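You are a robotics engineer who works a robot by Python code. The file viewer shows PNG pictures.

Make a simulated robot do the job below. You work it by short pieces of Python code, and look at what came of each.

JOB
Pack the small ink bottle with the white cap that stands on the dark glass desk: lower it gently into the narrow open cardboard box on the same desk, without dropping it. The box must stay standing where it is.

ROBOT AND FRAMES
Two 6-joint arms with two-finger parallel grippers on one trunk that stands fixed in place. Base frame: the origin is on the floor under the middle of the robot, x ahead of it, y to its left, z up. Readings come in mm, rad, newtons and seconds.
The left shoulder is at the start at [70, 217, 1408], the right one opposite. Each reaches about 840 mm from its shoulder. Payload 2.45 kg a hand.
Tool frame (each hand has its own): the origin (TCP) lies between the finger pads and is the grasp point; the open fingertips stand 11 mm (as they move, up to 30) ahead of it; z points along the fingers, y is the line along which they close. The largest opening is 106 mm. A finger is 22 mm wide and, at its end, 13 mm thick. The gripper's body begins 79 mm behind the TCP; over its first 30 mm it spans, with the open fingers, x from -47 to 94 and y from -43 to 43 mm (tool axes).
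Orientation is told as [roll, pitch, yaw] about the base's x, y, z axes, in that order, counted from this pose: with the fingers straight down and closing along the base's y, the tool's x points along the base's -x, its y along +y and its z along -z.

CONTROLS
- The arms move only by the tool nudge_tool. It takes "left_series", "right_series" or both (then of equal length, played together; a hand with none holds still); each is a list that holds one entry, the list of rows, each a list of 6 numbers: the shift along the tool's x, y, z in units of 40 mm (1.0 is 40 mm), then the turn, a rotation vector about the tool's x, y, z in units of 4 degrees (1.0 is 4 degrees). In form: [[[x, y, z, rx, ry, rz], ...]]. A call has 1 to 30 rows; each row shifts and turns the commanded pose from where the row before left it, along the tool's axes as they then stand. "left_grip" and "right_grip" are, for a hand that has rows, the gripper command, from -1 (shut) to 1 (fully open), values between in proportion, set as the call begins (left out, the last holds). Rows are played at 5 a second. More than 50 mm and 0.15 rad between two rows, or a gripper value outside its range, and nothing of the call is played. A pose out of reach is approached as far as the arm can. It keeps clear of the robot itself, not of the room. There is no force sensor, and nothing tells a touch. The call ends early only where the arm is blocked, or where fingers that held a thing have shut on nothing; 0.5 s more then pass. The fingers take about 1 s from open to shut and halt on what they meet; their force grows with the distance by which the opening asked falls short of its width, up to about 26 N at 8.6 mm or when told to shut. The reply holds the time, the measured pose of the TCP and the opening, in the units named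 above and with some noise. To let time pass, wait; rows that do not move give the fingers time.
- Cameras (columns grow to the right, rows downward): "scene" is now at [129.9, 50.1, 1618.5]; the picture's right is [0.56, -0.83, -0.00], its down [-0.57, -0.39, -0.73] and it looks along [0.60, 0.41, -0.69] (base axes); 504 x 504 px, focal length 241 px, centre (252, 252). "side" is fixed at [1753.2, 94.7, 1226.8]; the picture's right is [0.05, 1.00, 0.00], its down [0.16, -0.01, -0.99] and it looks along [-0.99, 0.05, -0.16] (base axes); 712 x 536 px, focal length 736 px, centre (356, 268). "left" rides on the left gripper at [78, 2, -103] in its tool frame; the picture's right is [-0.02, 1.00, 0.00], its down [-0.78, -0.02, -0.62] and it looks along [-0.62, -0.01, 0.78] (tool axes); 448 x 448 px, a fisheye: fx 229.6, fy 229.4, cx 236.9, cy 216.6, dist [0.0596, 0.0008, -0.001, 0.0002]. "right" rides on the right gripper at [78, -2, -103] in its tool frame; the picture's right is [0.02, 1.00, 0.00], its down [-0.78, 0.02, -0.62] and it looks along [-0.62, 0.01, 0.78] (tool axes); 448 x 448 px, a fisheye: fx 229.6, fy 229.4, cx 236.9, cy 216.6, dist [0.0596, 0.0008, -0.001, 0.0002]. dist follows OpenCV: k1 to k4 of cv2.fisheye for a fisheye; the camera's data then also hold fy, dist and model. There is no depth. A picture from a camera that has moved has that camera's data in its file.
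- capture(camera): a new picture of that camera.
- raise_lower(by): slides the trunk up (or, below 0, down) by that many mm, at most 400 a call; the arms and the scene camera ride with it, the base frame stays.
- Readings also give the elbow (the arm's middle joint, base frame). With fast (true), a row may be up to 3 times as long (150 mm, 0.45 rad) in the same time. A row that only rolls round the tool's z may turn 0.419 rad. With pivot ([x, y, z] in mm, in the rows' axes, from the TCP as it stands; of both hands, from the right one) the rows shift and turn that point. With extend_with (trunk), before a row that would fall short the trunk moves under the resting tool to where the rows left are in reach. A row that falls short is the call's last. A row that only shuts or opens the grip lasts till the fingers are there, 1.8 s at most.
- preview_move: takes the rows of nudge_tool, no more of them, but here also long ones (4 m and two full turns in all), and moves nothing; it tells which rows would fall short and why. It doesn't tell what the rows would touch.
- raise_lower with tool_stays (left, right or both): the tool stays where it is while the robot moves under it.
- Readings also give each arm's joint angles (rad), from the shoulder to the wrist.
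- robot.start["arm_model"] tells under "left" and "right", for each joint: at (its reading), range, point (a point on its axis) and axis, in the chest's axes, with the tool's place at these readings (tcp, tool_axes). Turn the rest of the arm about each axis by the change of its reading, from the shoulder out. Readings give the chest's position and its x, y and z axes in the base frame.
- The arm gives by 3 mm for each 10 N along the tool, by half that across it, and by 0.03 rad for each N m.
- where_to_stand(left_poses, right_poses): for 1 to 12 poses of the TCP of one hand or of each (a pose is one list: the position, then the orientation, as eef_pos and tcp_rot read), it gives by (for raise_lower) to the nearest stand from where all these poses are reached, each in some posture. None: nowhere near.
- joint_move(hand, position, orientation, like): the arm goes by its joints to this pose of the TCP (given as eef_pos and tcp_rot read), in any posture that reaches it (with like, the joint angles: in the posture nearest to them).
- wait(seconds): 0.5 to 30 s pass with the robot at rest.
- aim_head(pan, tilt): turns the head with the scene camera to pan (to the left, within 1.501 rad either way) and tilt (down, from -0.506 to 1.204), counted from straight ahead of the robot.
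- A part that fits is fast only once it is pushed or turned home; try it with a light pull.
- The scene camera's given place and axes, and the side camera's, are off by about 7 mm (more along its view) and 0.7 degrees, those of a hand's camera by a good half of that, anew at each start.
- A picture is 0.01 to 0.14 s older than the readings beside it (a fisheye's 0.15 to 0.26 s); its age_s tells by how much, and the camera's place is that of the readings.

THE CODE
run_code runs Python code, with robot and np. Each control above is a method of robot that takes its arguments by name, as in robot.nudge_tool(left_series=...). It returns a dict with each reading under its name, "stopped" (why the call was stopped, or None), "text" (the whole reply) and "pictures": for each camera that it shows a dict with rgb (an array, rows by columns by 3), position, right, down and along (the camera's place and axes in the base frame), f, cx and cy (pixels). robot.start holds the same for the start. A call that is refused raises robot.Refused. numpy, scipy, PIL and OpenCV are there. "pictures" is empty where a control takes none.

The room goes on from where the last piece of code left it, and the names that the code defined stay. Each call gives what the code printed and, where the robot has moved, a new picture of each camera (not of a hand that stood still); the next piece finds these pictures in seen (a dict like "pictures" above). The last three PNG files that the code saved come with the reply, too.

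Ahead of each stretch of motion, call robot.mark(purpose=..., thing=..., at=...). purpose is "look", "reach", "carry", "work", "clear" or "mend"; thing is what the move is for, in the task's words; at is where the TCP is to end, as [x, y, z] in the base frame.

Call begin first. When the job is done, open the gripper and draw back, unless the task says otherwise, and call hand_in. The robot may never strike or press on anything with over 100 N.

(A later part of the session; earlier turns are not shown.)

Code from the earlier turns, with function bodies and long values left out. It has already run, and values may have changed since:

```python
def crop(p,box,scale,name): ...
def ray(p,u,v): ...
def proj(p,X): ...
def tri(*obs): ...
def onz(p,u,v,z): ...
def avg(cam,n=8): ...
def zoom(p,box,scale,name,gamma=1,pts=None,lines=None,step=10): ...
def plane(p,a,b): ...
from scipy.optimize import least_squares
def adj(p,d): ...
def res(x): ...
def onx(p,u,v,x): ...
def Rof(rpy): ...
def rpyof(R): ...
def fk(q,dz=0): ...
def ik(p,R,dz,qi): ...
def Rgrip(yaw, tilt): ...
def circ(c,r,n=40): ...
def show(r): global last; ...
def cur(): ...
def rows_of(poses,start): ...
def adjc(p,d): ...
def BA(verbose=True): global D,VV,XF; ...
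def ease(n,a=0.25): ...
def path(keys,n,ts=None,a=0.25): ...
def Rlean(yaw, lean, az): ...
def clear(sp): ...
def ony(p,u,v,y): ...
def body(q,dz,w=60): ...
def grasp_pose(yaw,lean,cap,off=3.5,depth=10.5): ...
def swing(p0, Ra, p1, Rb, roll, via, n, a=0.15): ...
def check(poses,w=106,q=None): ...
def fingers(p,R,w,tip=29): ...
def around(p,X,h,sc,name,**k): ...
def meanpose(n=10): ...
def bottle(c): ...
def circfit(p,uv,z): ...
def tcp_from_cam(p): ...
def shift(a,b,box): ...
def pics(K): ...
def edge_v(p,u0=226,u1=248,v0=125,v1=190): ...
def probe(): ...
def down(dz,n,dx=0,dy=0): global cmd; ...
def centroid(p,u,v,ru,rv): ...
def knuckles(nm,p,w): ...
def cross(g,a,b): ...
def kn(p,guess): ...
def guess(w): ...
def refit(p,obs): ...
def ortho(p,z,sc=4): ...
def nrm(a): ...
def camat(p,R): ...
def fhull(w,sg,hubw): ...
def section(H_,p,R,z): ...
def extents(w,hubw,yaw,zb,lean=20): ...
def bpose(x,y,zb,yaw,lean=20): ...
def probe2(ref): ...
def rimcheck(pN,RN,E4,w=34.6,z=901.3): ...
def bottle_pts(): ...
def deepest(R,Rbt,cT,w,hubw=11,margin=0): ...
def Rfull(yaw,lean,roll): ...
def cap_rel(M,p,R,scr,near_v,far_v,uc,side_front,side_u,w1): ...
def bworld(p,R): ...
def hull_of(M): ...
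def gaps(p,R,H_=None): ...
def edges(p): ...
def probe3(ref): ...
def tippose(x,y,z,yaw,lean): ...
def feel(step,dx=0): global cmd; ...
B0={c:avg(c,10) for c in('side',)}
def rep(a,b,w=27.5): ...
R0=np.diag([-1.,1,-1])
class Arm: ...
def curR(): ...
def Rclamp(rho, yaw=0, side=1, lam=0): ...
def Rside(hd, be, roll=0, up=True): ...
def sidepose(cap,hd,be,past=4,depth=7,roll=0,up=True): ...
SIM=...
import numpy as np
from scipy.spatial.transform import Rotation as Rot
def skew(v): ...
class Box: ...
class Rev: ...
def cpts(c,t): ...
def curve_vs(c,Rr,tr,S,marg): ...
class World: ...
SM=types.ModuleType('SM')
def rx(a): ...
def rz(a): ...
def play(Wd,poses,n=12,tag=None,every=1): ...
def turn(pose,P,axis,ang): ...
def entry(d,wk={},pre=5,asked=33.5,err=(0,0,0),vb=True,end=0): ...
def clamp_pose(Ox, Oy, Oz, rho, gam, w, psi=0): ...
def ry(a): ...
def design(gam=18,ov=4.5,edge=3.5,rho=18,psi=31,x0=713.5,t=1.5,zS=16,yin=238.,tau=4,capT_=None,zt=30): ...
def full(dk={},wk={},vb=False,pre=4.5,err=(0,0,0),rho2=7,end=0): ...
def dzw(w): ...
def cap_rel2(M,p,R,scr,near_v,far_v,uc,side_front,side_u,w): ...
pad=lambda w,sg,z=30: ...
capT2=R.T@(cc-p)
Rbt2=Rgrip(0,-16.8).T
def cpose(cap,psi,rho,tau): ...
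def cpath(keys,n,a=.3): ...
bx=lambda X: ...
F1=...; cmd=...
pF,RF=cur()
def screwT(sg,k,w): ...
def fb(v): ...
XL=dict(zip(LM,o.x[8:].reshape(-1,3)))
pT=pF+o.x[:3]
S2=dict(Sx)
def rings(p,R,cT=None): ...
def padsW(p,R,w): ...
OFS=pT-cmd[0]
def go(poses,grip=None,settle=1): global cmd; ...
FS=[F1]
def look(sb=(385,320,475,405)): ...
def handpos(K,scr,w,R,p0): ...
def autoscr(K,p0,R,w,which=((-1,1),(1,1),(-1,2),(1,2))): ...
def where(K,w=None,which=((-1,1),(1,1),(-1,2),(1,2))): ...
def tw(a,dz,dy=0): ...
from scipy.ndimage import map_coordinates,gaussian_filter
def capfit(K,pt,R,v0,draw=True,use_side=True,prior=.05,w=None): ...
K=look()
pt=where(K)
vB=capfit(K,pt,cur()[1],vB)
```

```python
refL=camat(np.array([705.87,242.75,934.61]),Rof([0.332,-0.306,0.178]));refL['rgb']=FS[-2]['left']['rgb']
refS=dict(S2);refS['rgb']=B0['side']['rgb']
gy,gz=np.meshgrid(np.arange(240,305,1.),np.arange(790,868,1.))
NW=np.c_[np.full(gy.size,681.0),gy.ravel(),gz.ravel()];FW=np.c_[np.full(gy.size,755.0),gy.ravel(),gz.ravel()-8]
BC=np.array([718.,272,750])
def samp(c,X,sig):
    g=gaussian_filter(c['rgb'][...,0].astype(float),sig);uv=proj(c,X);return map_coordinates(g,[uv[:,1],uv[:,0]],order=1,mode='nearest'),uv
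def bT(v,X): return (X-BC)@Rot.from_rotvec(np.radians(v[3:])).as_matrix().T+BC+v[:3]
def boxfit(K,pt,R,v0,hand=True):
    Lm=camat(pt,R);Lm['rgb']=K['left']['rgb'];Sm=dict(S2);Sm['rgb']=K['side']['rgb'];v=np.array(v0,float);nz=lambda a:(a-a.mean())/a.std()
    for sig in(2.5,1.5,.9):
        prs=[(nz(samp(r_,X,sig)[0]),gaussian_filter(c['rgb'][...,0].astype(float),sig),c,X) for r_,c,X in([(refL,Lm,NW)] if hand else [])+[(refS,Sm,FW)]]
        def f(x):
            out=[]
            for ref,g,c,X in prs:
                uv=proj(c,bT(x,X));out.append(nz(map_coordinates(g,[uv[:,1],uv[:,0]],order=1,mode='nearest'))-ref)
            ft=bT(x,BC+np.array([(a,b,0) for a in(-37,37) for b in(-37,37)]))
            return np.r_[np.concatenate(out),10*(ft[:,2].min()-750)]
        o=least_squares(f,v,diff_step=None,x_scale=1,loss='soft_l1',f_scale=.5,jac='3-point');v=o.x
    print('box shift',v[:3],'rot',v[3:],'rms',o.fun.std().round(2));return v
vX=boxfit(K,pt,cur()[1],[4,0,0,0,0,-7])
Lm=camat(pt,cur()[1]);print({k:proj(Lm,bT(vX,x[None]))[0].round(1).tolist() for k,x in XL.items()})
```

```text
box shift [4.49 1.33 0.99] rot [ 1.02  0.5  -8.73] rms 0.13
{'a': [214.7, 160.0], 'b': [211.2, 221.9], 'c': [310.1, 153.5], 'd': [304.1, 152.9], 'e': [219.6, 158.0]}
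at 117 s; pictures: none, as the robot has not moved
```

```python
import copy
exec(SIM.replace("wall('w-y',(717,236,751),(717,236,872)","wall('w-y',(717,236,751),(717,236.15,871.2)").replace("wall('f-y',(717,236,870.5)","wall('f-y',(717,235.85,868.5)").replace('18.15','17.9'),SM.__dict__)
SO=OFS+[-.7,.3,-.2]+np.array([-1,.1,1.1])
sp=lambda P:[(p+SO,R) for p,R in P]
def replay(wk):
    Wd=SM.World(**wk);p,R=cpose([713.5,256.5,922],31,18,4);p=p+SO
    Wd.start(p,R,p+R@capT2,R@Rbt2,35.5,34.0);Wd.cmd=(p,R)
    play(Wd,sp([cpose([712,253.8,919.3],31,18,4)]*2+cpath([[712,253.8,919.3,31,18,4],[712,254.3,912.3,31,18,4]],4)),10)
    play(Wd,sp([tw(16*t,min(1,2*t)*1.2+1.0*t) for t in ease(6,.3)]),10)
    play(Wd,sp([tw(16+16*t,2.2+1.5*t,0.3*t) for t in ease(6,.3)]),10)
    return Wd
WS=[]
for wk in(dict(t=1.2,mu_d=.2),dict(t=1.2,mu_d=.1),dict(t=1.8,mu_d=.2),dict(t=1.8,mu_d=.12),dict(t=1.8,mu_d=.12,mu_w=.4,mu_pw=.6),dict(t=1.8,mu_d=.12,zS=18,cone=True)):
    Wd=replay(wk);WS.append(Wd);print(wk,'tcp',(Wd.H[0]-[-1,.1,1.1]).round(1),'\n  ',Wd.info()[:240])
```

```text
{'t': 1.2, 'mu_d': 0.2} tcp [710.1 244.6 932.1] 
    w36.4 capT[-8.7, 0.4, 25.8] cap[723.3, 252.0, 911.1] tilt[1.3, 18.3] box[2.7, -0.7, -0.1][0.1, -0.0, -4.8] F[0.4, 0.2, -11.3] {'out/f-y': 8.4, 'in/cap': 8.9, 'cap/f-y': 3.2, 'body/f-y': 5.3}
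{'t': 1.2, 'mu_d': 0.1} tcp [710.1 244.6 932. ] 
    w36.3 capT[-8.7, 0.3, 25.8] cap[723.4, 252.0, 911.1] tilt[1.9, 18.2] box[3.5, -0.8, -0.1][0.1, 0.0, -5.9] F[0.4, 0.1, -11.1] {'out/f-y': 8.1, 'in/cap': 8.6, 'cap/f-y': 3.1, 'body/f-y': 5.0}
{'t': 1.8, 'mu_d': 0.2} tcp [710.1 244.6 932. ] 
    w36.4 capT[-8.6, 0.4, 26.1] cap[723.3, 252.1, 910.8] tilt[2.8, 19.3] box[2.7, -0.1, -0.1][0.1, -0.0, -4.9] F[0.4, 0.2, -11.2] {'out/f-y': 8.3, 'in/cap': 9.0, 'cap/f-y': 3.1, 'body/f-y': 5.4}
{'t': 1.8, 'mu_d': 0.12} tcp [710.1 244.6 932. ] 
    w36.3 capT[-8.6, 0.3, 26.1] cap[723.4, 252.1, 910.7] tilt[3.1, 19.2] box[3.3, -0.2, -0.1][0.1, 0.0, -5.7] F[0.4, 0.1, -11.0] {'out/f-y': 8.0, 'in/cap': 8.7, 'cap/f-y': 3.0, 'body/f-y': 5.2}
{'t': 1.8, 'mu_d': 0.12, 'mu_w': 0.4, 'mu_pw': 0.6} tcp [710.2 244.7 931.5] 
    w36.4 capT[-8.7, 0.4, 26.0] cap[723.5, 252.2, 910.3] tilt[5.7, 18.8] box[3.7, -0.2, -0.1][0.1, 0.0, -5.7] F[0.4, 0.0, -9.1] {'out/f-y': 8.5, 'in/cap': 8.8, 'cap/f-y': 5.2, 'body/f-y': 3.7}
{'t': 1.8, 'mu_d': 0.12, 'zS': 18, 'cone': True} tcp [710.1 244.6 932. ] 
    w36.3 capT[-8.7, 0.4, 25.7] cap[723.4, 252.0, 911.2] tilt[1.4, 17.9] box[3.4, -0.2, -0.1][0.1, -0.0, -5.6] F[0.4, 0.1, -11.2] {'out/f-y': 8.1, 'in/cap': 8.8, 'cap/f-y': 3.6, 'body/f-y': 4.8}
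at 117 s; pictures: none, as the robot has not moved
```

```python
WS=[]
for wk in(dict(t=2.5,mu_d=.12,mu_pw=1.),dict(t=3.2,mu_d=.12,mu_pw=1.),dict(t=2.5,mu_d=.08,mu_pw=1.2,mu_w=.8),dict(t=3.2,mu_d=.2,mu_pw=1.,mu_w=.4)):
    Wd=replay(wk);WS.append(Wd);print(wk,'tcp',(Wd.H[0]-[-1,.1,1.1]).round(1),'\n  ',Wd.info()[:240])
P2=cmd[0]+cmd[1]@[-3,-18.3,30.3]
def nxt(a,dz,dx=0,dy=0,n=5): return [(lambda q:(q[0]+np.array([dx,dy,-dz])*t,q[1]))(turn(cmd,P2,[0,0,1],-a*t)) for t in ease(n,.3)]
for Wd in WS[1:3]:
  for a,dz in((0,4),(4,4),(8,4),(4,7)):
    W2=copy.deepcopy(Wd);play(W2,sp(nxt(a,dz,-.7,1.)),10);print(a,dz,W2.info()[:230])
```

```text
{'t': 2.5, 'mu_d': 0.12, 'mu_pw': 1.0} tcp [709.9 244.4 933.6] 
    w36.5 capT[-8.5, 0.4, 26.2] cap[723.1, 252.0, 912.2] tilt[2.6, 19.5] box[3.4, -0.1, -0.2][0.2, -0.0, -6.8] F[0.4, 0.2, -16.6] {'out/f-y': 10.5, 'in/cap': 10.2, 'cap/f-y': 3.8, 'body/f-y': 5.9}
{'t': 3.2, 'mu_d': 0.12, 'mu_pw': 1.0} tcp [709.9 244.3 934.2] 
    w36.4 capT[-8.4, 0.4, 26.4] cap[722.9, 251.8, 912.7] tilt[3.8, 20.0] box[4.2, 0.1, -0.2][0.2, -0.0, -8.4] F[0.4, 0.2, -18.9] {'out/f-y': 12.3, 'in/cap': 10.3, 'cap/f-y': 4.0, 'body/f-y': 5.8}
{'t': 2.5, 'mu_d': 0.08, 'mu_pw': 1.2, 'mu_w': 0.8} tcp [709.9 244.3 934.1] 
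    w35.8 capT[-8.7, 0.0, 26.4] cap[723.3, 251.5, 912.4] tilt[-0.5, 20.1] box[4.6, -0.4, -0.2][0.2, -0.0, -9.1] F[0.4, 0.2, -18.4] {'out/f-y': 11.5, 'in/cap': 8.3, 'cap/f-y': 1.4, 'body/f-y': 6.0}
{'t': 3.2, 'mu_d': 0.2, 'mu_pw': 1.0, 'mu_w': 0.4} tcp [709.9 244.3 933.9] 
    w37.2 capT[-8.4, 0.8, 26.5] cap[723.0, 252.3, 912.4] tilt[5.4, 20.1] box[1.9, 0.5, -0.2][0.2, -0.0, -4.7] F[0.4, 0.3, -17.9] {'out/f-y': 11.7, 'in/cap': 12.6, 'cap/f-y': 7.7, 'body/f-y': 4.8}
0 4  w36.8 capT[-8.6, 0.6, 26.1] cap[722.5, 252.2, 911.9] tilt[3.6, 19.1] box[4.1, 0.1, -0.3][0.2, -0.1, -8.7] F[-2.1, 2.0, -29.0] {'out/f-y': 18.3, 'in/cap': 12.0, 'cap/f-y': 4.3, 'body/f-y': 7.1}
4 4  w38.0 capT[-8.7, 1.2, 25.8] cap[723.6, 252.6, 911.3] tilt[4.8, 17.9] box[4.6, 0.4, -0.2][0.2, -0.1, -9.7] F[-1.0, 1.5, -25.2] {'out/f-y': 15.7, 'in/cap': 15.4, 'cap/f-y': 5.0, 'body/f-y': 9.3}
8 4  w38.1 capT[-8.7, 1.3, 25.8] cap[724.5, 252.5, 911.2] tilt[6.1, 17.5] box[6.6, 0.4, -0.2][0.2, -0.0, -13.2] F[-0.4, 0.5, -24.7] {'out/f-y': 15.0, 'in/cap': 16.1, 'cap/f-y': 5.3, 'body/f-y': 9.6}
4 7  w38.7 capT[-8.9, 1.7, 25.4] cap[723.6, 252.8, 910.0] tilt[4.7, 16.5] box[4.3, 0.1, -0.3][0.3, -0.1, -9.1] F[-1.1, 1.2, -29.3] {'out/f-y': 18.0, 'in/cap': 18.3, 'cap/f-y': 5.4, 'body/f-y': 11.4}
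0 4  w35.7 capT[-8.7, -0.0, 26.4] cap[722.5, 251.7, 911.9] tilt[-0.4, 19.8] box[4.5, -0.3, -0.3][0.3, -0.1, -10.0] F[-1.5, 1.4, -30.7] {'out/f-y': 17.8, 'in/cap': 9.3, 'cap/f-y': 1.7, 'body/f-y': 6.4}
4 4  w36.8 capT[-8.8, 0.6, 26.0] cap[723.6, 252.0, 911.6] tilt[0.9, 18.8] box[5.3, -0.1, -0.2][0.2, -0.1, -11.3] F[-1.0, 1.3, -27.7] {'out/f-y': 15.1, 'in/cap': 12.4, 'cap/f-y': 1.5, 'body/f-y': 9.2}
8 4  w37.3 capT[-8.9, 0.9, 25.8] cap[724.7, 252.0, 911.4] tilt[2.1, 18.2] box[6.8, -0.1, -0.2][0.3, -0.1, -13.8] F[-0.5, 0.7, -25.9] {'out/f-y': 13.7, 'in/cap': 14.1, 'cap/f-y': 1.5, 'body/f-y': 10.5}
4 7  w37.5 capT[-8.9, 1.0, 25.7] cap[723.7, 252.0, 910.8] tilt[1.1, 17.7] box[4.8, -0.4, -0.3][0.3, -0.1, -10.1] F[-1.7, 1.6, -33.8] {'out/f-y': 19.2, 'in/cap': 15.1, 'cap/f-y': 1.9, 'body/f-y': 11.2}
at 117 s; pictures: none, as the robot has not moved
```

```python
robot.mark(purpose='carry',thing='small ink bottle with the white cap',at=[718,253,826])
go(nxt(4,4,-.8,1.,5),settle=2)
def status(side=True,hand=True,which=((-1,1),(1,1),(-1,2),(1,2))):
    global K,pt,vB,vX
    K={c:avg(c,12) for c in('side','left')};FS.append(K)
    pt=where(K,which=which);knuckles('k',K['left'],last['left_gripper_width']);vX=boxfit(K,pt,cur()[1],vX,hand);vB=capfit(K,pt,cur()[1],vB,use_side=side)
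    if not side: zoom(K['side'],(380,290,480,400),9,'b.png',1.2)
status()
```

```text
stopped None | t 118.9 | pos [709.5, 247.8, 930.5] rot [0.32, -0.215, -0.146] w 37.9 q [1.058, -0.058, 0.0, 0.902, -0.328, -1.703, -0.15] elbow [341.4, 199.9, 1037.6] chest [4.5, -1.2, 1157.6]
   cmd [708.37 246.7  924.91] meas-cmd [1.13 1.1  5.59] rot err [-0.07 -0.45  0.58]
true tcp [710.94 246.8  931.69] minus cmd+OFS [-0.08  0.37  6.6 ] corner [706.42 239.11 895.48] res 0.18
k 37.9 [(-12.56, 12.85, 63.31), (-13.4, 13.66, 64.96)]
box shift [5.47 0.22 0.48] rot [  0.38   0.38 -10.36] rms 0.12
capT [-10.13   1.61  25.3    0.9   -7.7 ] n [60, 60] inner top edge [-10.09  19.21  25.56] cap world [727.08 254.01 910.89] tilt [ 5.1  16.39]
at 119 s; pictures: scene, left, side, a.png, b.png
```

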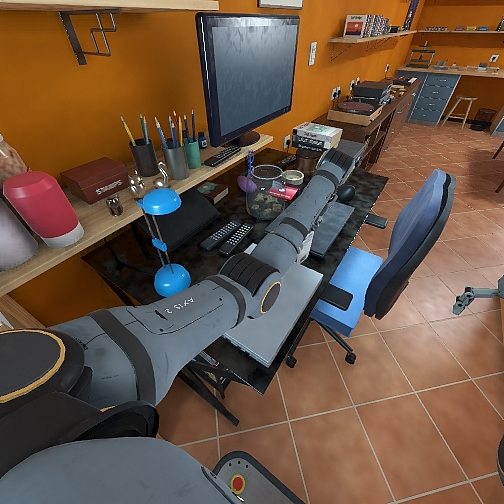

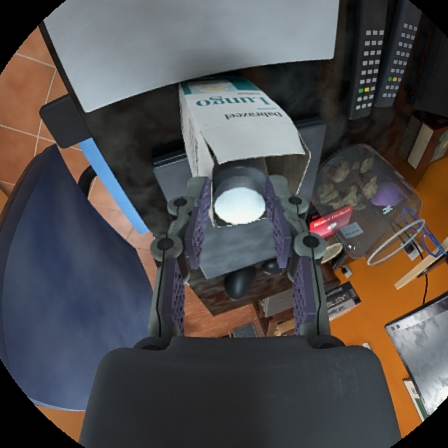

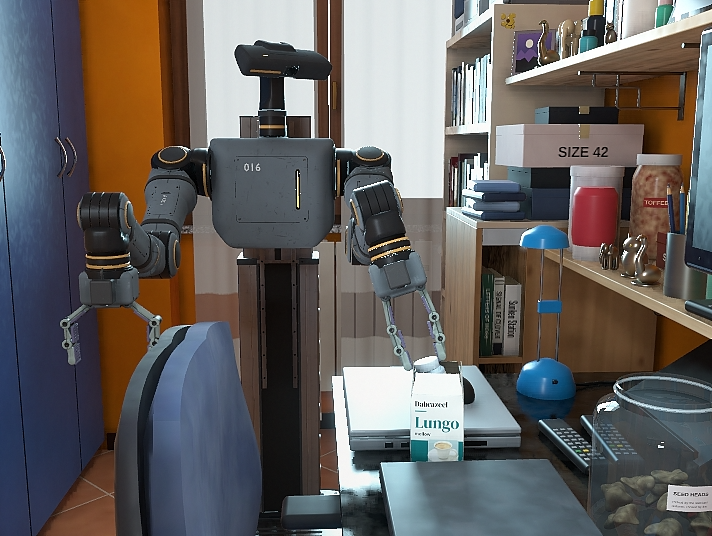

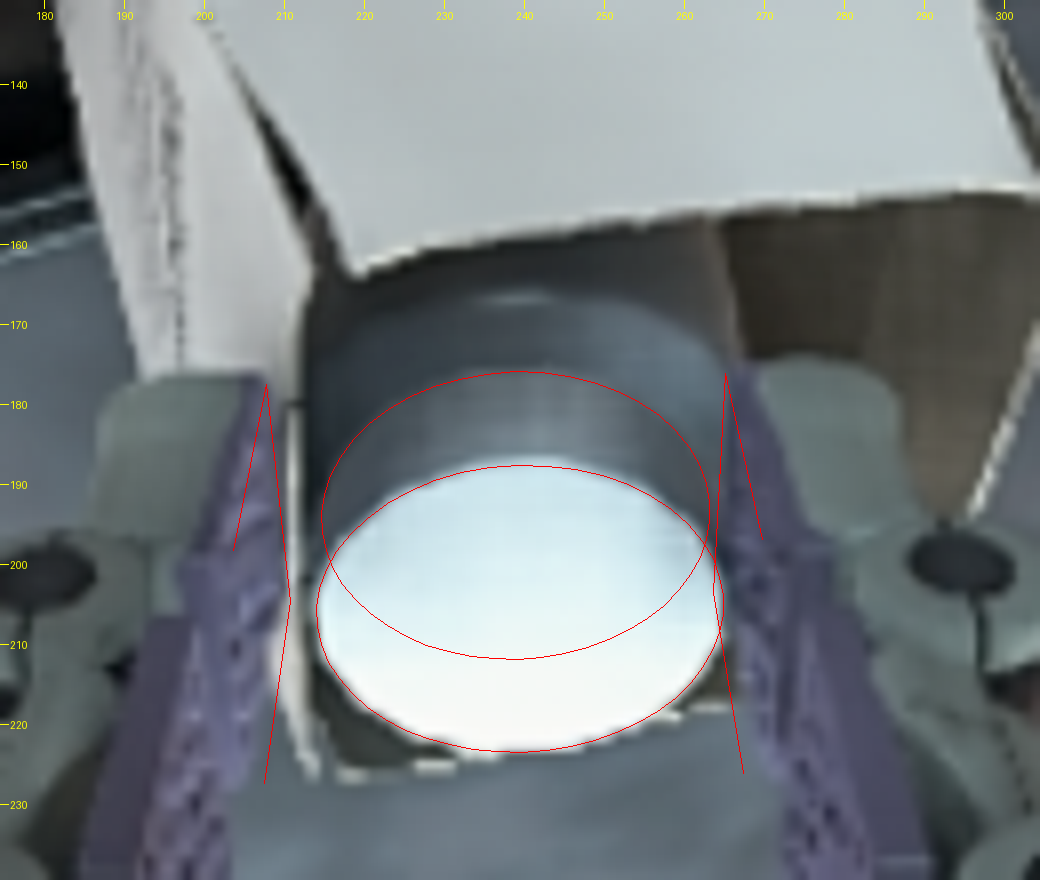

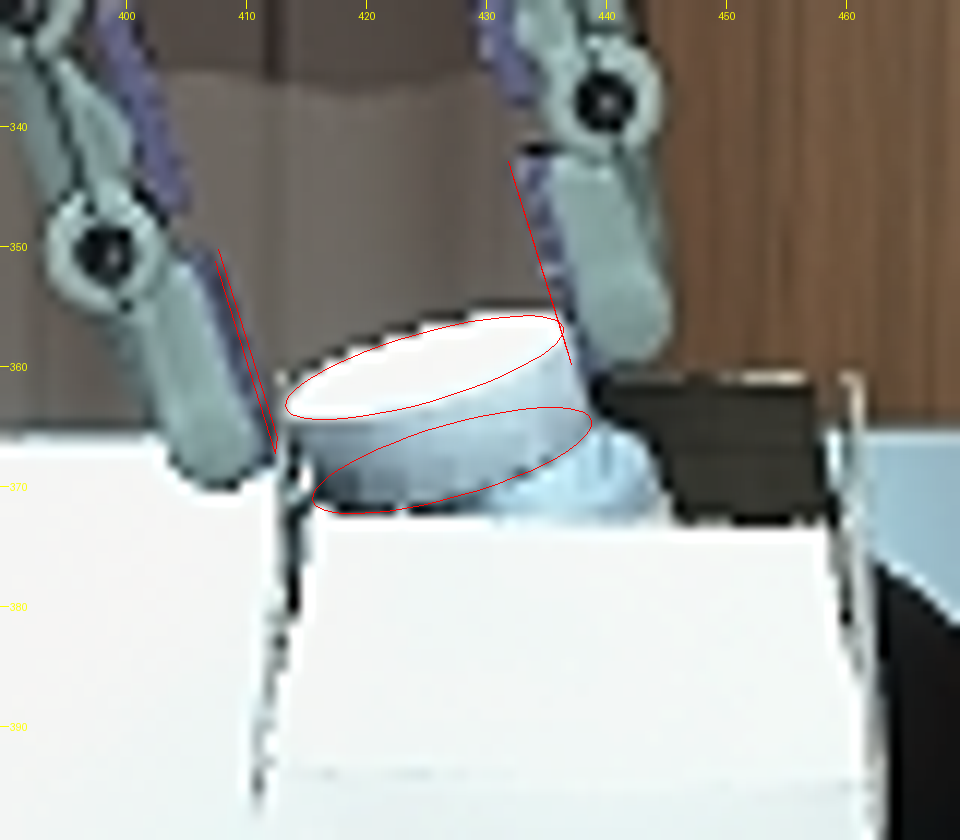

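```python
HIST=nxt_done=[(lambda q:(q[0]+np.array([-.8,1.,-4])*t,q[1]))(turn(tw(32,3.7,.3),P2,[0,0,1],-4*t)) for t in ease(5,.3)]
print(HIST[-1][0],cmd[0])
def dec(pose,w):
    p,R=pose;a=Rot.from_matrix(R@R0.T).as_euler('ZXY',degrees=True);return np.r_[p+R@[-11,-w/2,30.3],a[0],a[1],-a[2],w]
def enc(s):
    R=rz(s[3])@rx(s[4])@Rgrip(0,-s[5]);return s[:3]-R@[-11,-s[6]/2,30.3],R
sC=dec(cmd,37.6);print(sC)
def seg(s,dz,dxp,dyp,yawb,n,dyaw=0,rho=None,gam=None,w=None,a=.3):
    e=s.copy();e[:3]+=rz(yawb)@[dxp,dyp,-dz];e[3]+=dyaw
    for i,v_ in((4,rho),(5,gam),(6,w)):
        if v_ is not None: e[i]=v_
    return [enc(s+(e-s)*t) for t in ease(n,a)],e
WS=[]
for wk in(dict(t=2.8,mu_d=.13,mu_pw=1.),dict(t=2.5,mu_d=.1,mu_pw=1.,mu_w=.4),dict(t=2.5,mu_d=.1,mu_pw=1.,mu_w=.85,zS=18,cone=True)):
    Wd=replay(wk);play(Wd,sp(HIST),10);WS.append(Wd);print(wk,Wd.info()[:150])
    W2=copy.deepcopy(Wd);s=sC
    for kw in(dict(dz=4,dxp=.5,dyp=-.3,rho=16,w=38.5),dict(dz=5,dxp=.8,dyp=-.5,rho=8,w=39),dict(dz=10,dxp=1.6,dyp=-.8,gam=11,w=41),dict(dz=12,dxp=2,dyp=-.8,w=42.5),dict(dz=25,dxp=4,dyp=0),dict(dz=25,dxp=3,dyp=0),dict(dz=20,dxp=1,dyp=0)):
        P_,s=seg(s,yawb=-10,n=6,**kw);ok=play(W2,sp(P_),10);print('   ',W2.info()[:215])
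        if W2.w>40.5 and W2.asked<35: W2.asked=38
        if not ok: break
```

```text
[708.37 246.7  924.91] [708.37 246.7  924.91]
[724.75 235.7  893.24  -5.05  17.93  12.48  37.6 ]
{'t': 2.8, 'mu_d': 0.13, 'mu_pw': 1.0}  w37.9 capT[-8.7, 1.2, 25.7] cap[723.5, 252.8, 910.9] tilt[4.1, 17.7] box[4.1, 0.4, -0.2][0.2, -0.1, -9.0] F[-0.9, 0.8, -23.6] {'out/f-y': 14.8, 'in/c
     w38.7 capT[-8.9, 1.7, 25.3] cap[723.8, 253.6, 908.1] tilt[3.5, 14.7] box[4.3, 0.3, -0.2][0.3, 0.0, -9.2] F[0.6, -0.3, -27.3] {'out/f-y': 17.0, 'in/cap': 18.1, 'cap/f-y': 4.5, 'body/f-y': 12.1}
     w38.1 capT[-8.7, 1.2, 26.9] cap[724.8, 254.3, 897.5] tilt[3.2, 12.1] box[4.6, 0.5, -0.2][0.1, 0.1, -9.2] F[2.1, 1.7, -22.0] {'out/f-y': 15.2, 'in/cap': 13.1, 'cap/f-y': 2.3, 'body/f-y': 9.8}
     w39.6 capT[-8.9, 2.1, 25.7] cap[726.2, 254.9, 891.2] tilt[1.4, 8.5] box[4.9, 0.4, -0.2][0.3, 0.2, -9.0] F[2.5, 0.2, -29.3] {'out/f-y': 19.4, 'in/cap': 18.7, 'body/f-y': 13.1, 'body/w-y': 6.3}
     w42.4 capT[-9.2, 4.0, 23.1] cap[727.3, 256.5, 887.8] tilt[0.4, 0.7] box[5.2, -0.2, -0.3][0.8, 0.4, -8.9] F[3.6, -3.5, -48.4] {'out/f-y': 26.1, 'in/cap': 30.2, 'body/f-y': 10.5, 'body/w-y': 21.3}
     w43.1 capT[-7.4, 4.3, 22.3] cap[730.2, 256.2, 856.3] tilt[-0.4, 0.9] box[4.5, -0.6, -0.1][0.4, 0.2, -7.5] F[2.3, -1.2, -25.4] {'out/w-y': 15.4, 'in/cap': 17.4, 'body/w-y': 16.4}
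     w43.0 capT[-6.3, 4.4, 22.0] cap[732.0, 255.9, 831.4] tilt[-0.8, 1.0] box[4.4, -0.8, -0.1][0.4, 0.2, -7.3] F[1.8, -1.7, -25.2] {'out/w-y': 15.0, 'in/cap': 17.4, 'body/w-y': 16.5}
     w43.1 capT[-5.9, 4.4, 21.8] cap[732.8, 255.8, 811.4] tilt[-0.8, 1.0] box[4.3, -0.9, -0.2][0.3, 0.2, -7.2] F[0.7, -1.8, -25.0] {'out/w-y': 14.9, 'in/cap': 17.7, 'body/w-y': 16.7}
{'t': 2.5, 'mu_d': 0.1, 'mu_pw': 1.0, 'mu_w': 0.4}  w37.5 capT[-8.8, 1.0, 25.9] cap[723.7, 252.5, 910.6] tilt[5.3, 17.8] box[4.7, 0.2, -0.2][0.2, -0.1, -9.6] F[-1.0, 0.8, -23.2] {'out/f-y': 15.4, 'in/c
     w38.5 capT[-9.2, 1.5, 25.4] cap[724.2, 253.4, 907.3] tilt[4.5, 14.5] box[4.9, 0.1, -0.2][0.3, 0.1, -9.7] F[0.6, -0.1, -24.8] {'out/f-y': 16.5, 'in/cap': 17.0, 'cap/f-y': 8.5, 'body/f-y': 8.1}
     w37.6 capT[-9.1, 0.8, 27.5] cap[725.5, 254.1, 895.5] tilt[3.7, 13.3] box[5.3, 0.7, -0.2][0.1, 0.1, -9.3] F[1.1, 1.4, -17.1] {'out/f-y': 13.2, 'in/cap': 11.4, 'cap/f-y': 7.2, 'body/f-y': 3.5}
     w39.4 capT[-9.5, 2.0, 25.8] cap[726.9, 255.1, 890.8] tilt[1.6, 8.3] box[5.6, 0.5, -0.2][0.4, 0.2, -8.9] F[2.0, -0.9, -28.0] {'out/f-y': 18.1, 'in/cap': 18.7, 'body/f-y': 9.7, 'body/w-y': 10.1}
     w37.5 capT[-8.9, 0.7, 28.7] cap[729.0, 253.5, 873.5] tilt[1.8, 17.1] box[6.4, 1.8, -0.1][0.2, 0.1, -8.1] F[1.5, 1.5, -21.5] {'out/f-y': 8.2, 'out/w-y': 4.6, 'in/cap': 11.2, 'cap/w-y': 7.0, 'body/w-y': 3.8}
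     w37.3 capT[-8.2, 0.6, 28.5] cap[732.3, 253.2, 846.9] tilt[1.6, 17.2] box[7.2, 1.7, -0.1][0.2, 0.1, -7.2] F[1.6, -0.2, -15.1] {'out/w-y': 10.6, 'in/cap': 11.1, 'cap/w-y': 6.8, 'body/w-y': 3.7}
     w37.3 capT[-7.7, 0.6, 28.4] cap[734.7, 252.9, 821.9] tilt[1.4, 17.2] box[7.4, 1.5, -0.1][0.2, 0.1, -7.1] F[1.4, -0.6, -15.0] {'out/w-y': 10.4, 'in/cap': 11.2, 'cap/w-y': 6.8, 'body/w-y': 3.9}
     w37.6 capT[-7.9, 0.9, 27.8] cap[735.7, 253.0, 805.4] tilt[1.2, 16.5] box[7.5, 1.5, -0.2][0.2, 0.1, -7.1] F[0.6, -1.6, -24.4] {'out/w-y': 10.0, 'in/cap': 15.0, 'cap/w-y': 1.9, 'body/w-y': 5.0, 'body/floor': 12.1}
{'t': 2.5, 'mu_d': 0.1, 'mu_pw': 1.0, 'mu_w': 0.85, 'zS': 18, 'cone': True}  w37.8 capT[-9.0, 1.2, 25.2] cap[723.6, 252.6, 911.6] tilt[0.8, 16.3] box[4.5, 0.1, -0.2][0.2, -0.1, -9.4] F[-0.9, 0.9, -24.0] {'out/f-y': 13.9, 'in/c
     w38.6 capT[-9.1, 1.7, 24.8] cap[723.9, 253.4, 908.8] tilt[0.5, 13.4] box[4.7, -0.0, -0.2][0.3, 0.0, -9.5] F[0.5, -0.2, -27.9] {'out/f-y': 16.2, 'in/cap': 17.7, 'cap/f-y': 0.3, 'body/f-y': 14.4}
     w40.9 capT[-9.2, 3.1, 23.9] cap[724.6, 256.1, 904.4] tilt[-0.2, 2.6] box[4.5, -0.7, -0.2][0.6, 0.2, -9.0] F[0.8, -1.8, -34.6] {'out/f-y': 22.4, 'in/cap': 24.4, 'body/f-y': 22.4}
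     w42.8 capT[-8.8, 4.1, 22.7] cap[725.7, 256.8, 894.0] tilt[-0.8, 0.0] box[4.0, -1.1, -0.2][0.3, 0.2, -8.2] F[2.3, -0.5, -28.2] {'out/f-y': 15.9, 'in/cap': 16.5, 'body/f-y': 6.3, 'body/w-y': 8.4}
     w43.7 capT[-9.3, 4.6, 17.4] cap[726.7, 256.1, 889.7] tilt[-0.9, 0.2] box[4.2, -1.3, -0.3][0.4, 0.2, -8.1] F[2.6, -0.7, -36.1] {'out/f-y': 17.6, 'out/w-y': 1.3, 'in/cap': 20.2, 'body/f-y': 4.3, 'body/w-y': 15.6}
     w44.7 capT[-9.6, 5.0, 11.8] cap[729.6, 255.3, 870.7] tilt[-1.6, 0.1] box[4.1, -2.0, -0.2][0.5, 0.3, -7.1] F[3.4, -1.7, -38.0] {'out/w-y': 19.8, 'in/cap': 17.1, 'in/body': 7.8, 'body/w-y': 21.2}
     w44.8 capT[-9.2, 5.1, 11.5] cap[732.2, 255.0, 846.2] tilt[-1.6, -0.1] box[4.4, -2.4, -0.3][0.5, 0.3, -6.9] F[3.1, -2.4, -39.0] {'out/w-y': 20.0, 'in/cap': 15.7, 'in/body': 11.3, 'body/w-y': 22.1}
     w44.8 capT[-9.1, 5.1, 11.4] cap[733.3, 254.8, 826.1] tilt[-1.1, -0.1] box[4.5, -2.5, -0.3][0.5, 0.2, -6.9] F[1.9, -2.5, -38.4] {'out/w-y': 19.5, 'in/cap': 16.8, 'in/body': 11.3, 'body/w-y': 22.1}
at 119 s; pictures: none, as the robot has not moved
```

```python
P_,sC=seg(sC,dz=4,dxp=.5,dyp=-.3,yawb=-10,n=5,rho=15,w=38.5);go(P_,settle=2);status()
```

```text
stopped None | t 120.4 | pos [709.0, 250.4, 927.5] rot [0.261, -0.221, -0.135] w 38.4 q [1.056, -0.031, 0.0, 0.906, -0.257, -1.707, -0.148] elbow [343.0, 209.5, 1039.2] chest [4.4, -1.1, 1157.6]
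   cmd [708.99 248.35 920.5 ] meas-cmd [0.01 2.05 7.  ] rot err [-0.47 -0.56  0.51]
true tcp [710.46 248.83 928.59] minus cmd+OFS [-1.18  0.75  7.9 ] corner [705.83 238.82 892.83] res 0.17
k 38.4 [(-12.56, 12.79, 63.75), (-13.39, 13.61, 65.4)]
box shift [5.38 0.06 0.43] rot [  0.35   0.34 -10.36] rms 0.14
capT [-10.49   1.96  25.29   1.16  -7.95] n [60, 58] inner top edge [-10.44  19.56  25.63] cap world [726.94 255.09 907.55] tilt [ 5.24 12.93]
at 120 s; pictures: scene, left, side, a.png, b.png
```

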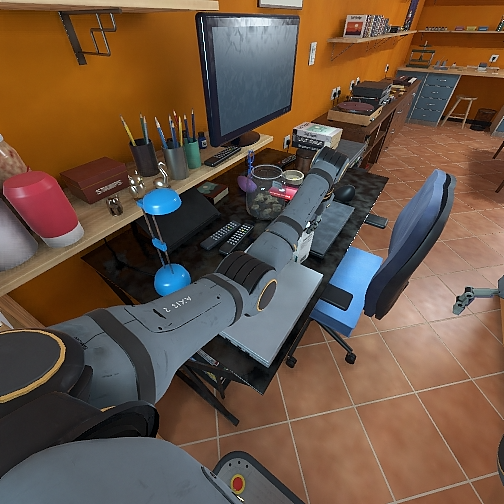

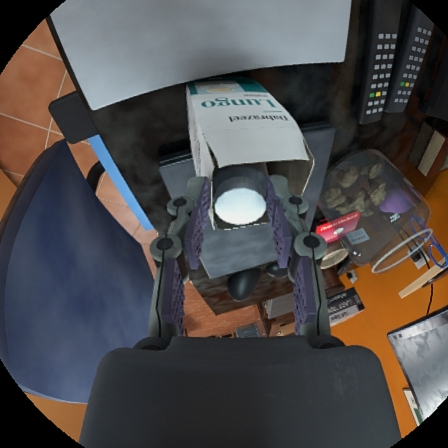

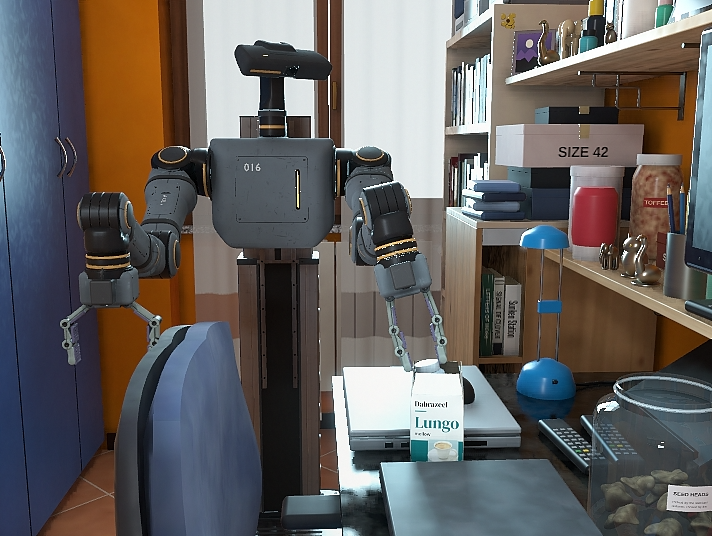

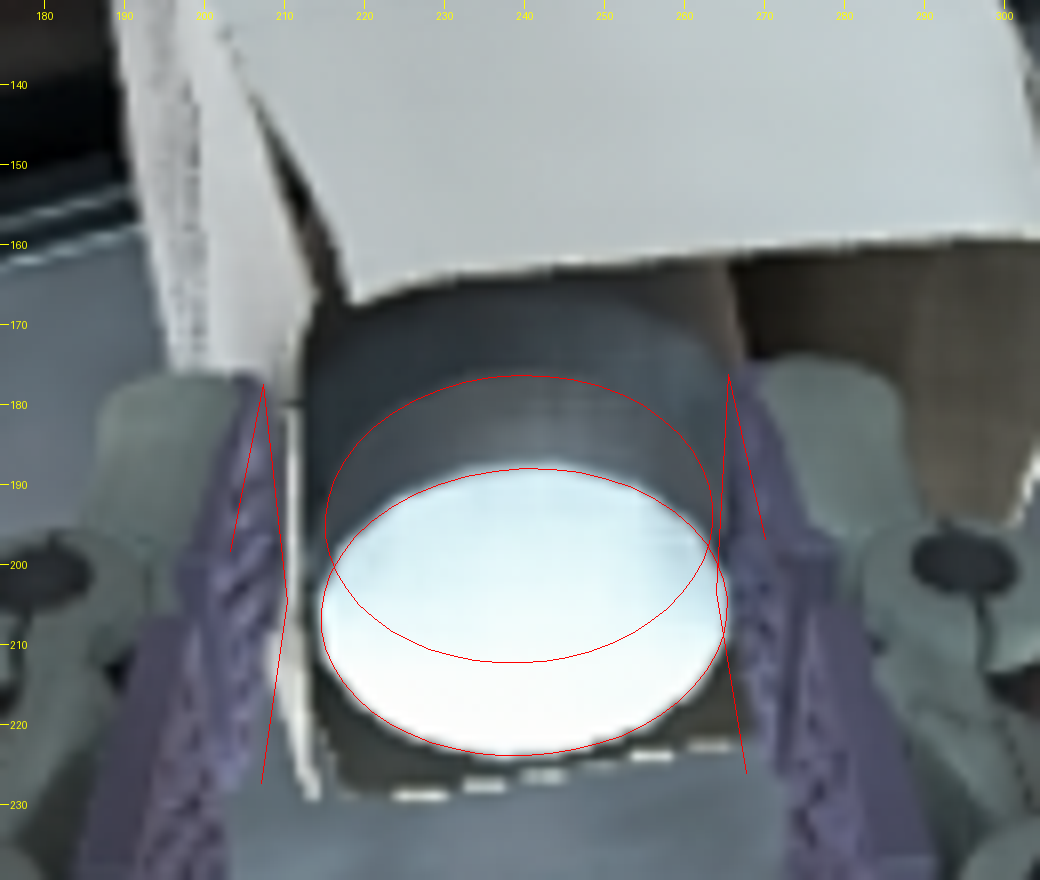

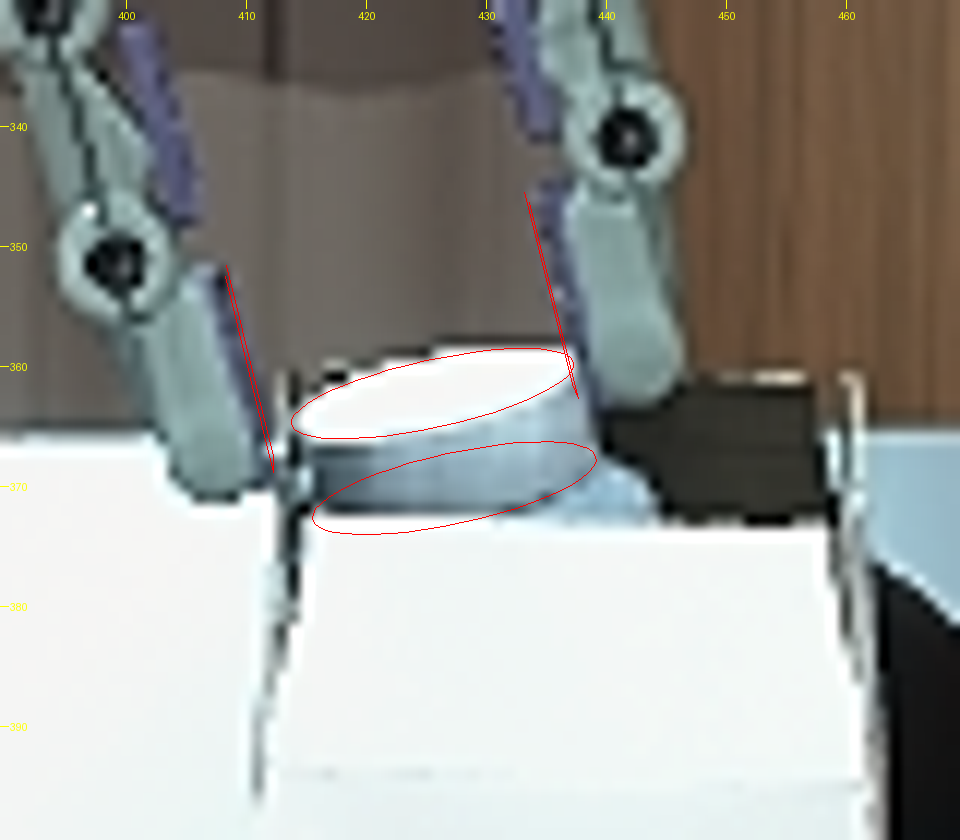

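```python
P_,sC=seg(sC,dz=4,dxp=1.3,dyp=-.4,yawb=-10,n=5,rho=9,w=39.5);go(P_,settle=2);status()
```

```text
stopped None | t 121.9 | pos [708.8, 253.3, 919.5] rot [0.16, -0.224, -0.116] w 38.1 q [1.068, 0.014, 0.0, 0.874, -0.124, -1.698, -0.141] elbow [343.1, 218.6, 1042.2] chest [3.3, -0.0, 1157.8]
   cmd [710.52 251.41 915.2 ] meas-cmd [-1.72  1.89  4.3 ] rot err [-0.11 -0.5   0.37]
true tcp [710.3  253.1  920.94] minus cmd+OFS [-2.88  1.96  5.55] corner [705.31 239.8  886.4 ] res 0.14
k 38.1 [(-12.54, 12.85, 63.49), (-13.44, 13.64, 65.18)]
box shift [ 3.9   0.37 -0.5 ] rot [ -0.23   0.42 -10.63] rms 0.18
capT [-10.19   1.64  25.84  -1.21  -8.  ] n [60, 59] inner top edge [-10.24  19.24  25.48] cap world [726.4  256.99 898.59] tilt [4.98 9.67]
at 122 s; pictures: scene, left, side, a.png, b.png
```

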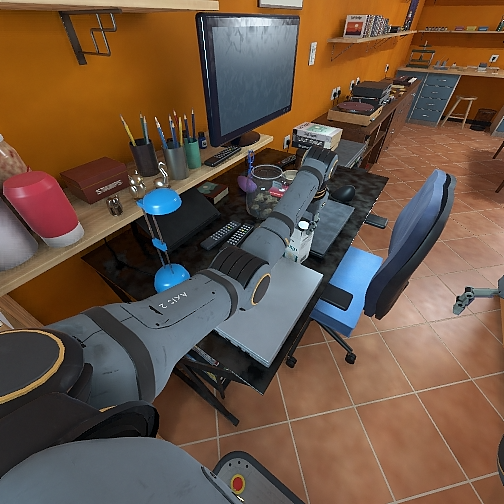

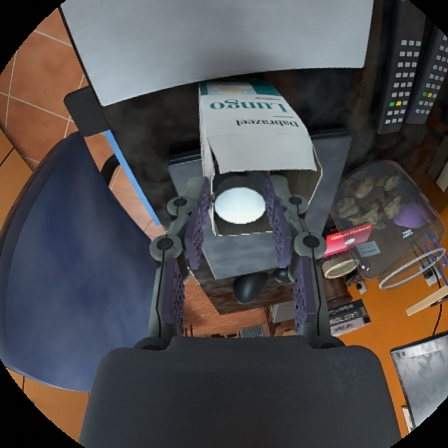

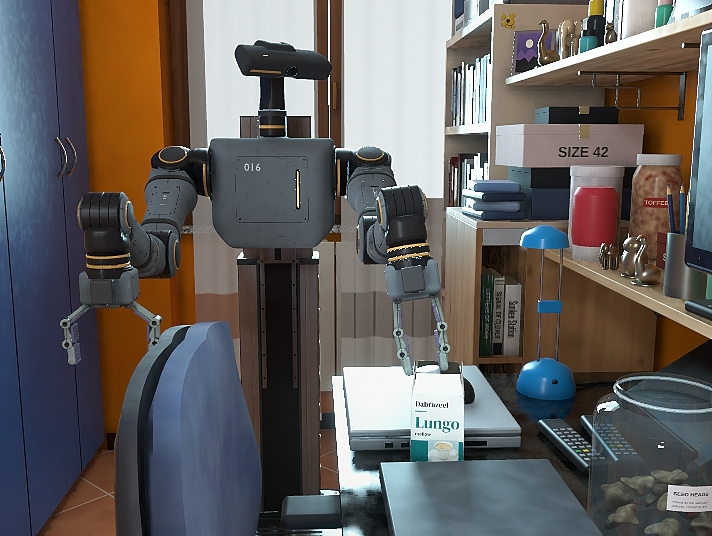

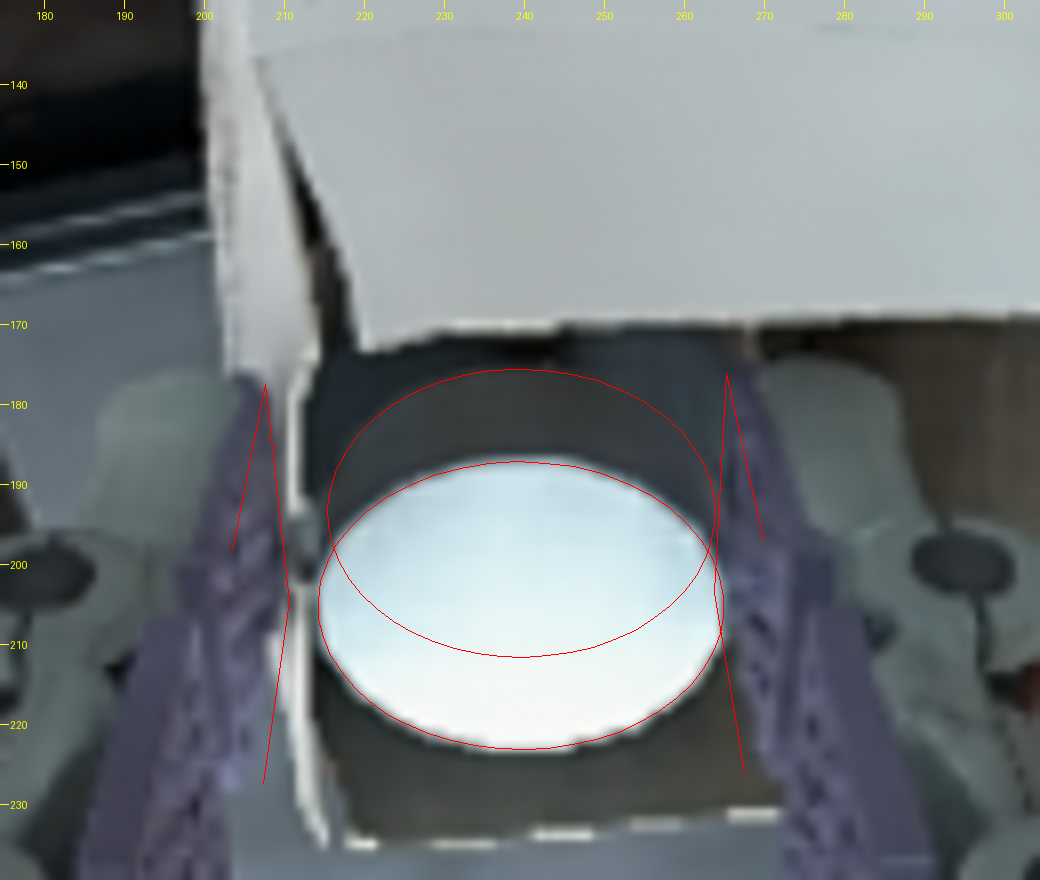

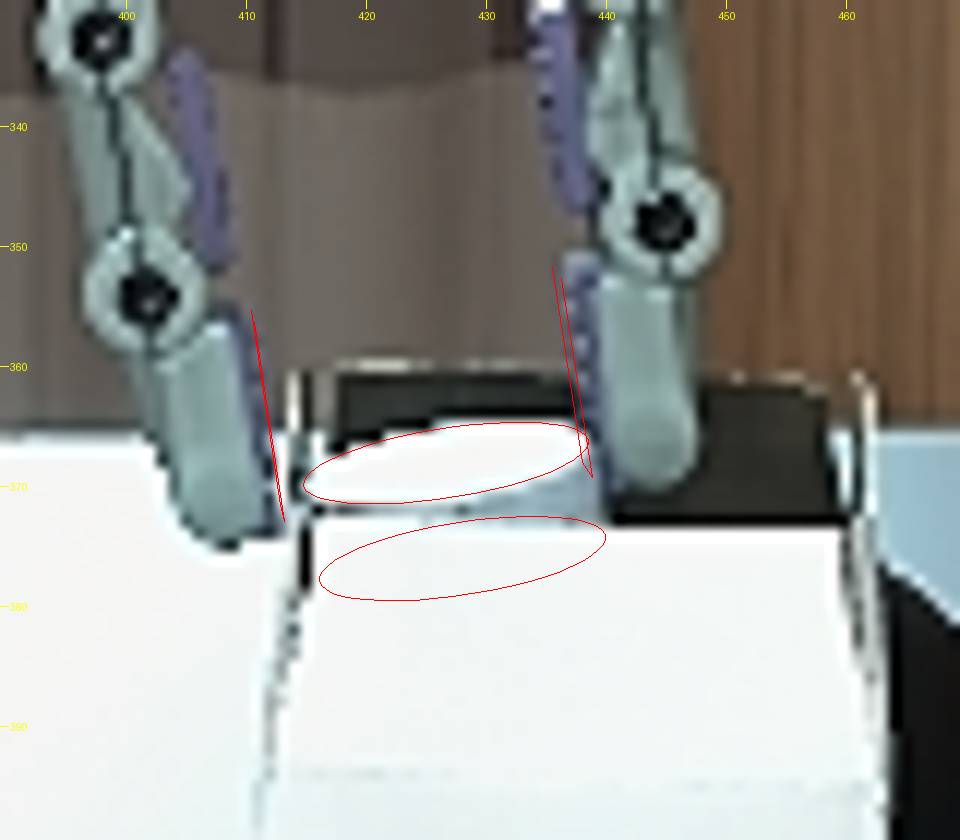

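```python
P_,sC=seg(sC,dz=9,dxp=2.0,dyp=-.9,yawb=-10,n=5,rho=8,w=39.5);go(P_,settle=2);status(side=False)
```

```text
stopped None | t 123.4 | pos [712.1, 250.2, 911.5] rot [0.145, -0.229, -0.113] w 38.1 q [1.065, 0.017, 0.0, 0.857, -0.108, -1.674, -0.134] elbow [346.9, 224.3, 1039.1] chest [4.1, 0.1, 1157.3]
   cmd [712.38 250.7  905.93] meas-cmd [-0.28 -0.5   5.57] rot err [ 0.02 -0.78  0.36]
true tcp [713.56 251.36 912.67] minus cmd+OFS [-1.47  0.93  6.55] corner [708.69 237.55 878.32] res 0.13
k 38.1 [(-12.47, 12.78, 63.35), (-13.35, 13.6, 65.05)]
box shift [ 3.88  0.04 -0.08] rot [  0.15   0.42 -10.14] rms 0.18
capT [-9.44  1.61 25.63 -0.69 -8.31] n [60] inner top edge [-9.47 19.2  25.42] cap world [728.96 254.94 890.34] tilt [5.43 8.29]
at 123 s; pictures: scene, left, side, a.png, b.png
```

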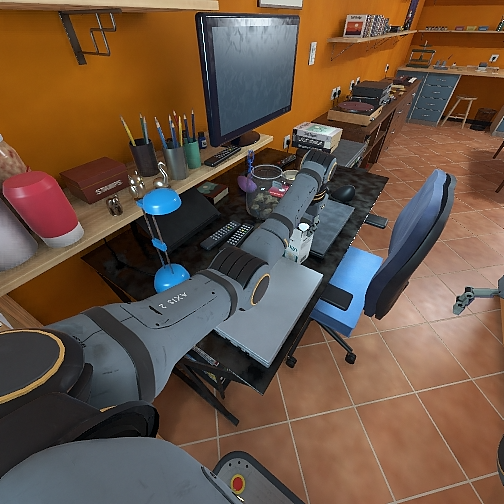

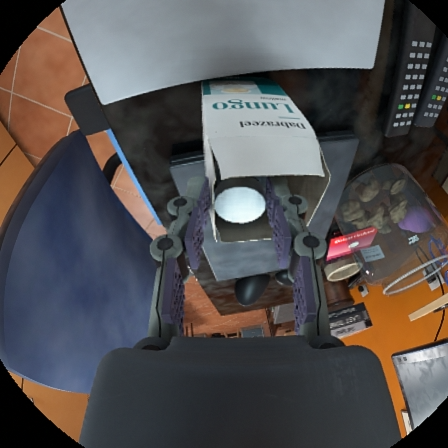

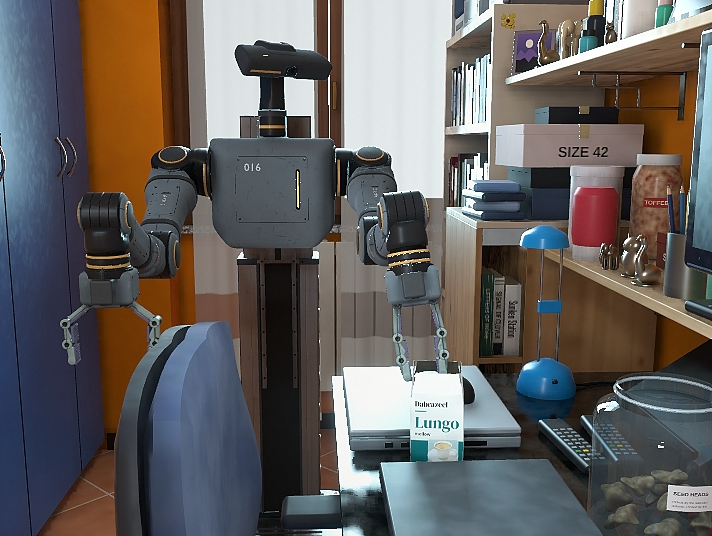

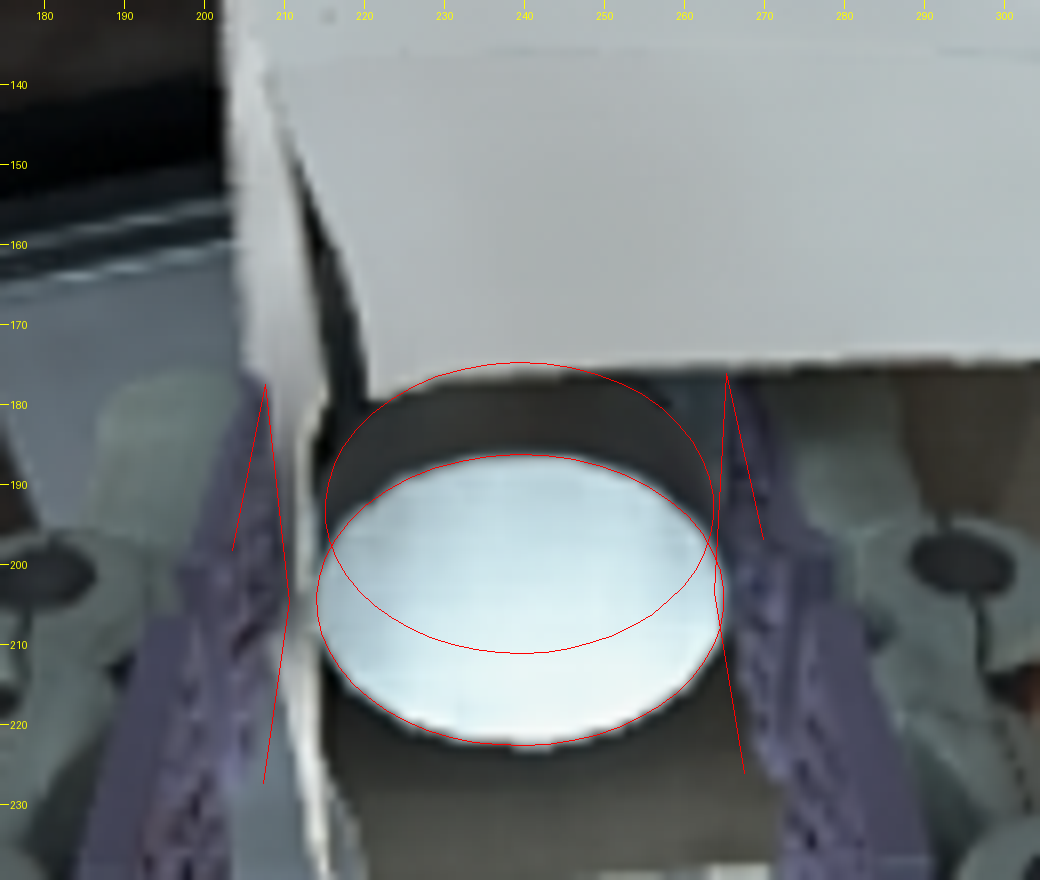

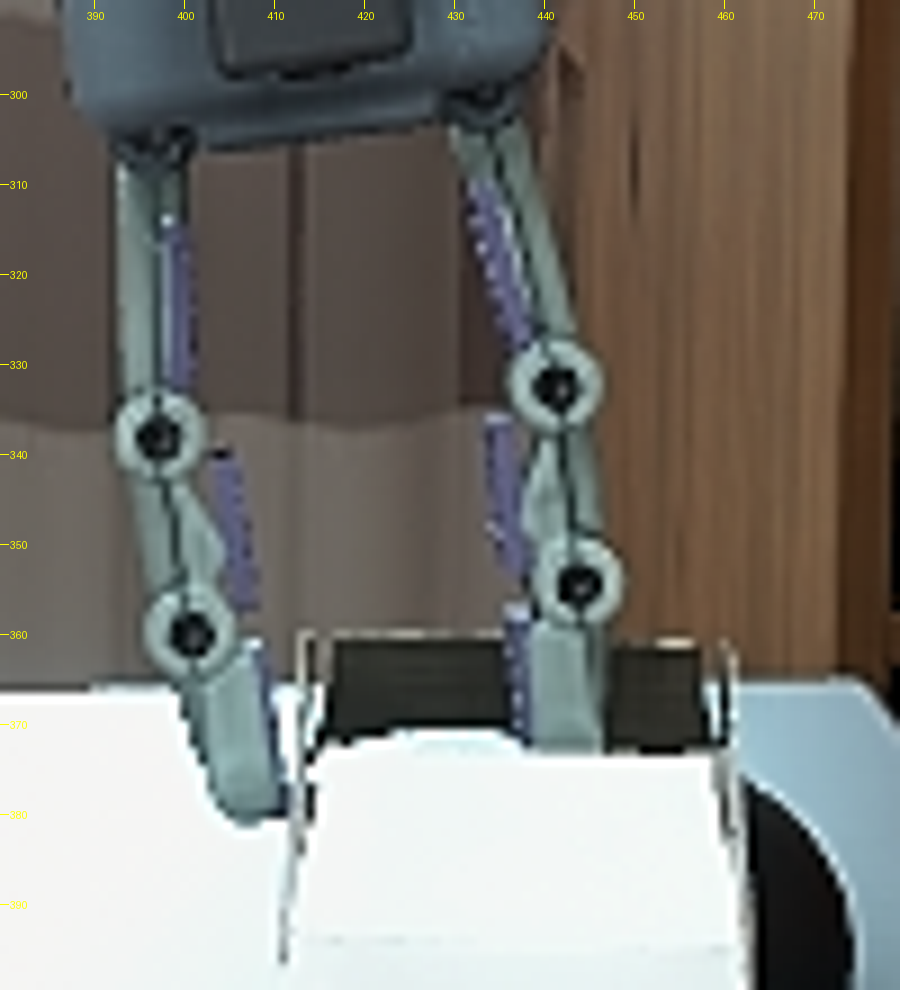

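```python
P_,sC=seg(sC,dz=13,dxp=2.4,dyp=-.9,yawb=-10,n=6);go(P_,settle=2);status(side=False,which=((-1,1),(-1,2),(1,2)))
```

```text
stopped stopped in row 8 (left hand): the held thing left the tool; the commanded pose is now the measured one | t 125.3 | pos [715.1, 249.4, 893.3] rot [0.139, -0.219, -0.115] w 33.7 q [1.059, 0.016, 0.0, 0.812, -0.105, -1.634, -0.131] elbow [343.5, 220.3, 1038.0] chest [5.0, -0.1, 1157.3]
   cmd [714.59 249.4  892.93] meas-cmd [0.51 0.   0.37] rot err [-0.24 -0.17  0.17]
true tcp [716.63 249.88 893.26] minus cmd+OFS [-0.62  0.76  0.15] corner [711.53 238.1  859.33] res 0.21
k 33.7 [(-12.89, 12.89, 59.48), (-13.67, 13.86, 61.24)]
box shift [ 4.61  3.17 -0.26] rot [-0.32  0.58 -9.24] rms 0.2
capT [ -4.75   1.5   20.26  -4.69 -20.7 ] n [15] inner top edge [-4.66 19.05 18.84] cap world [726.01 253.12 874.91] tilt [17.23 10.57]
at 125 s; pictures: scene, left, side, a.png, b.png
```

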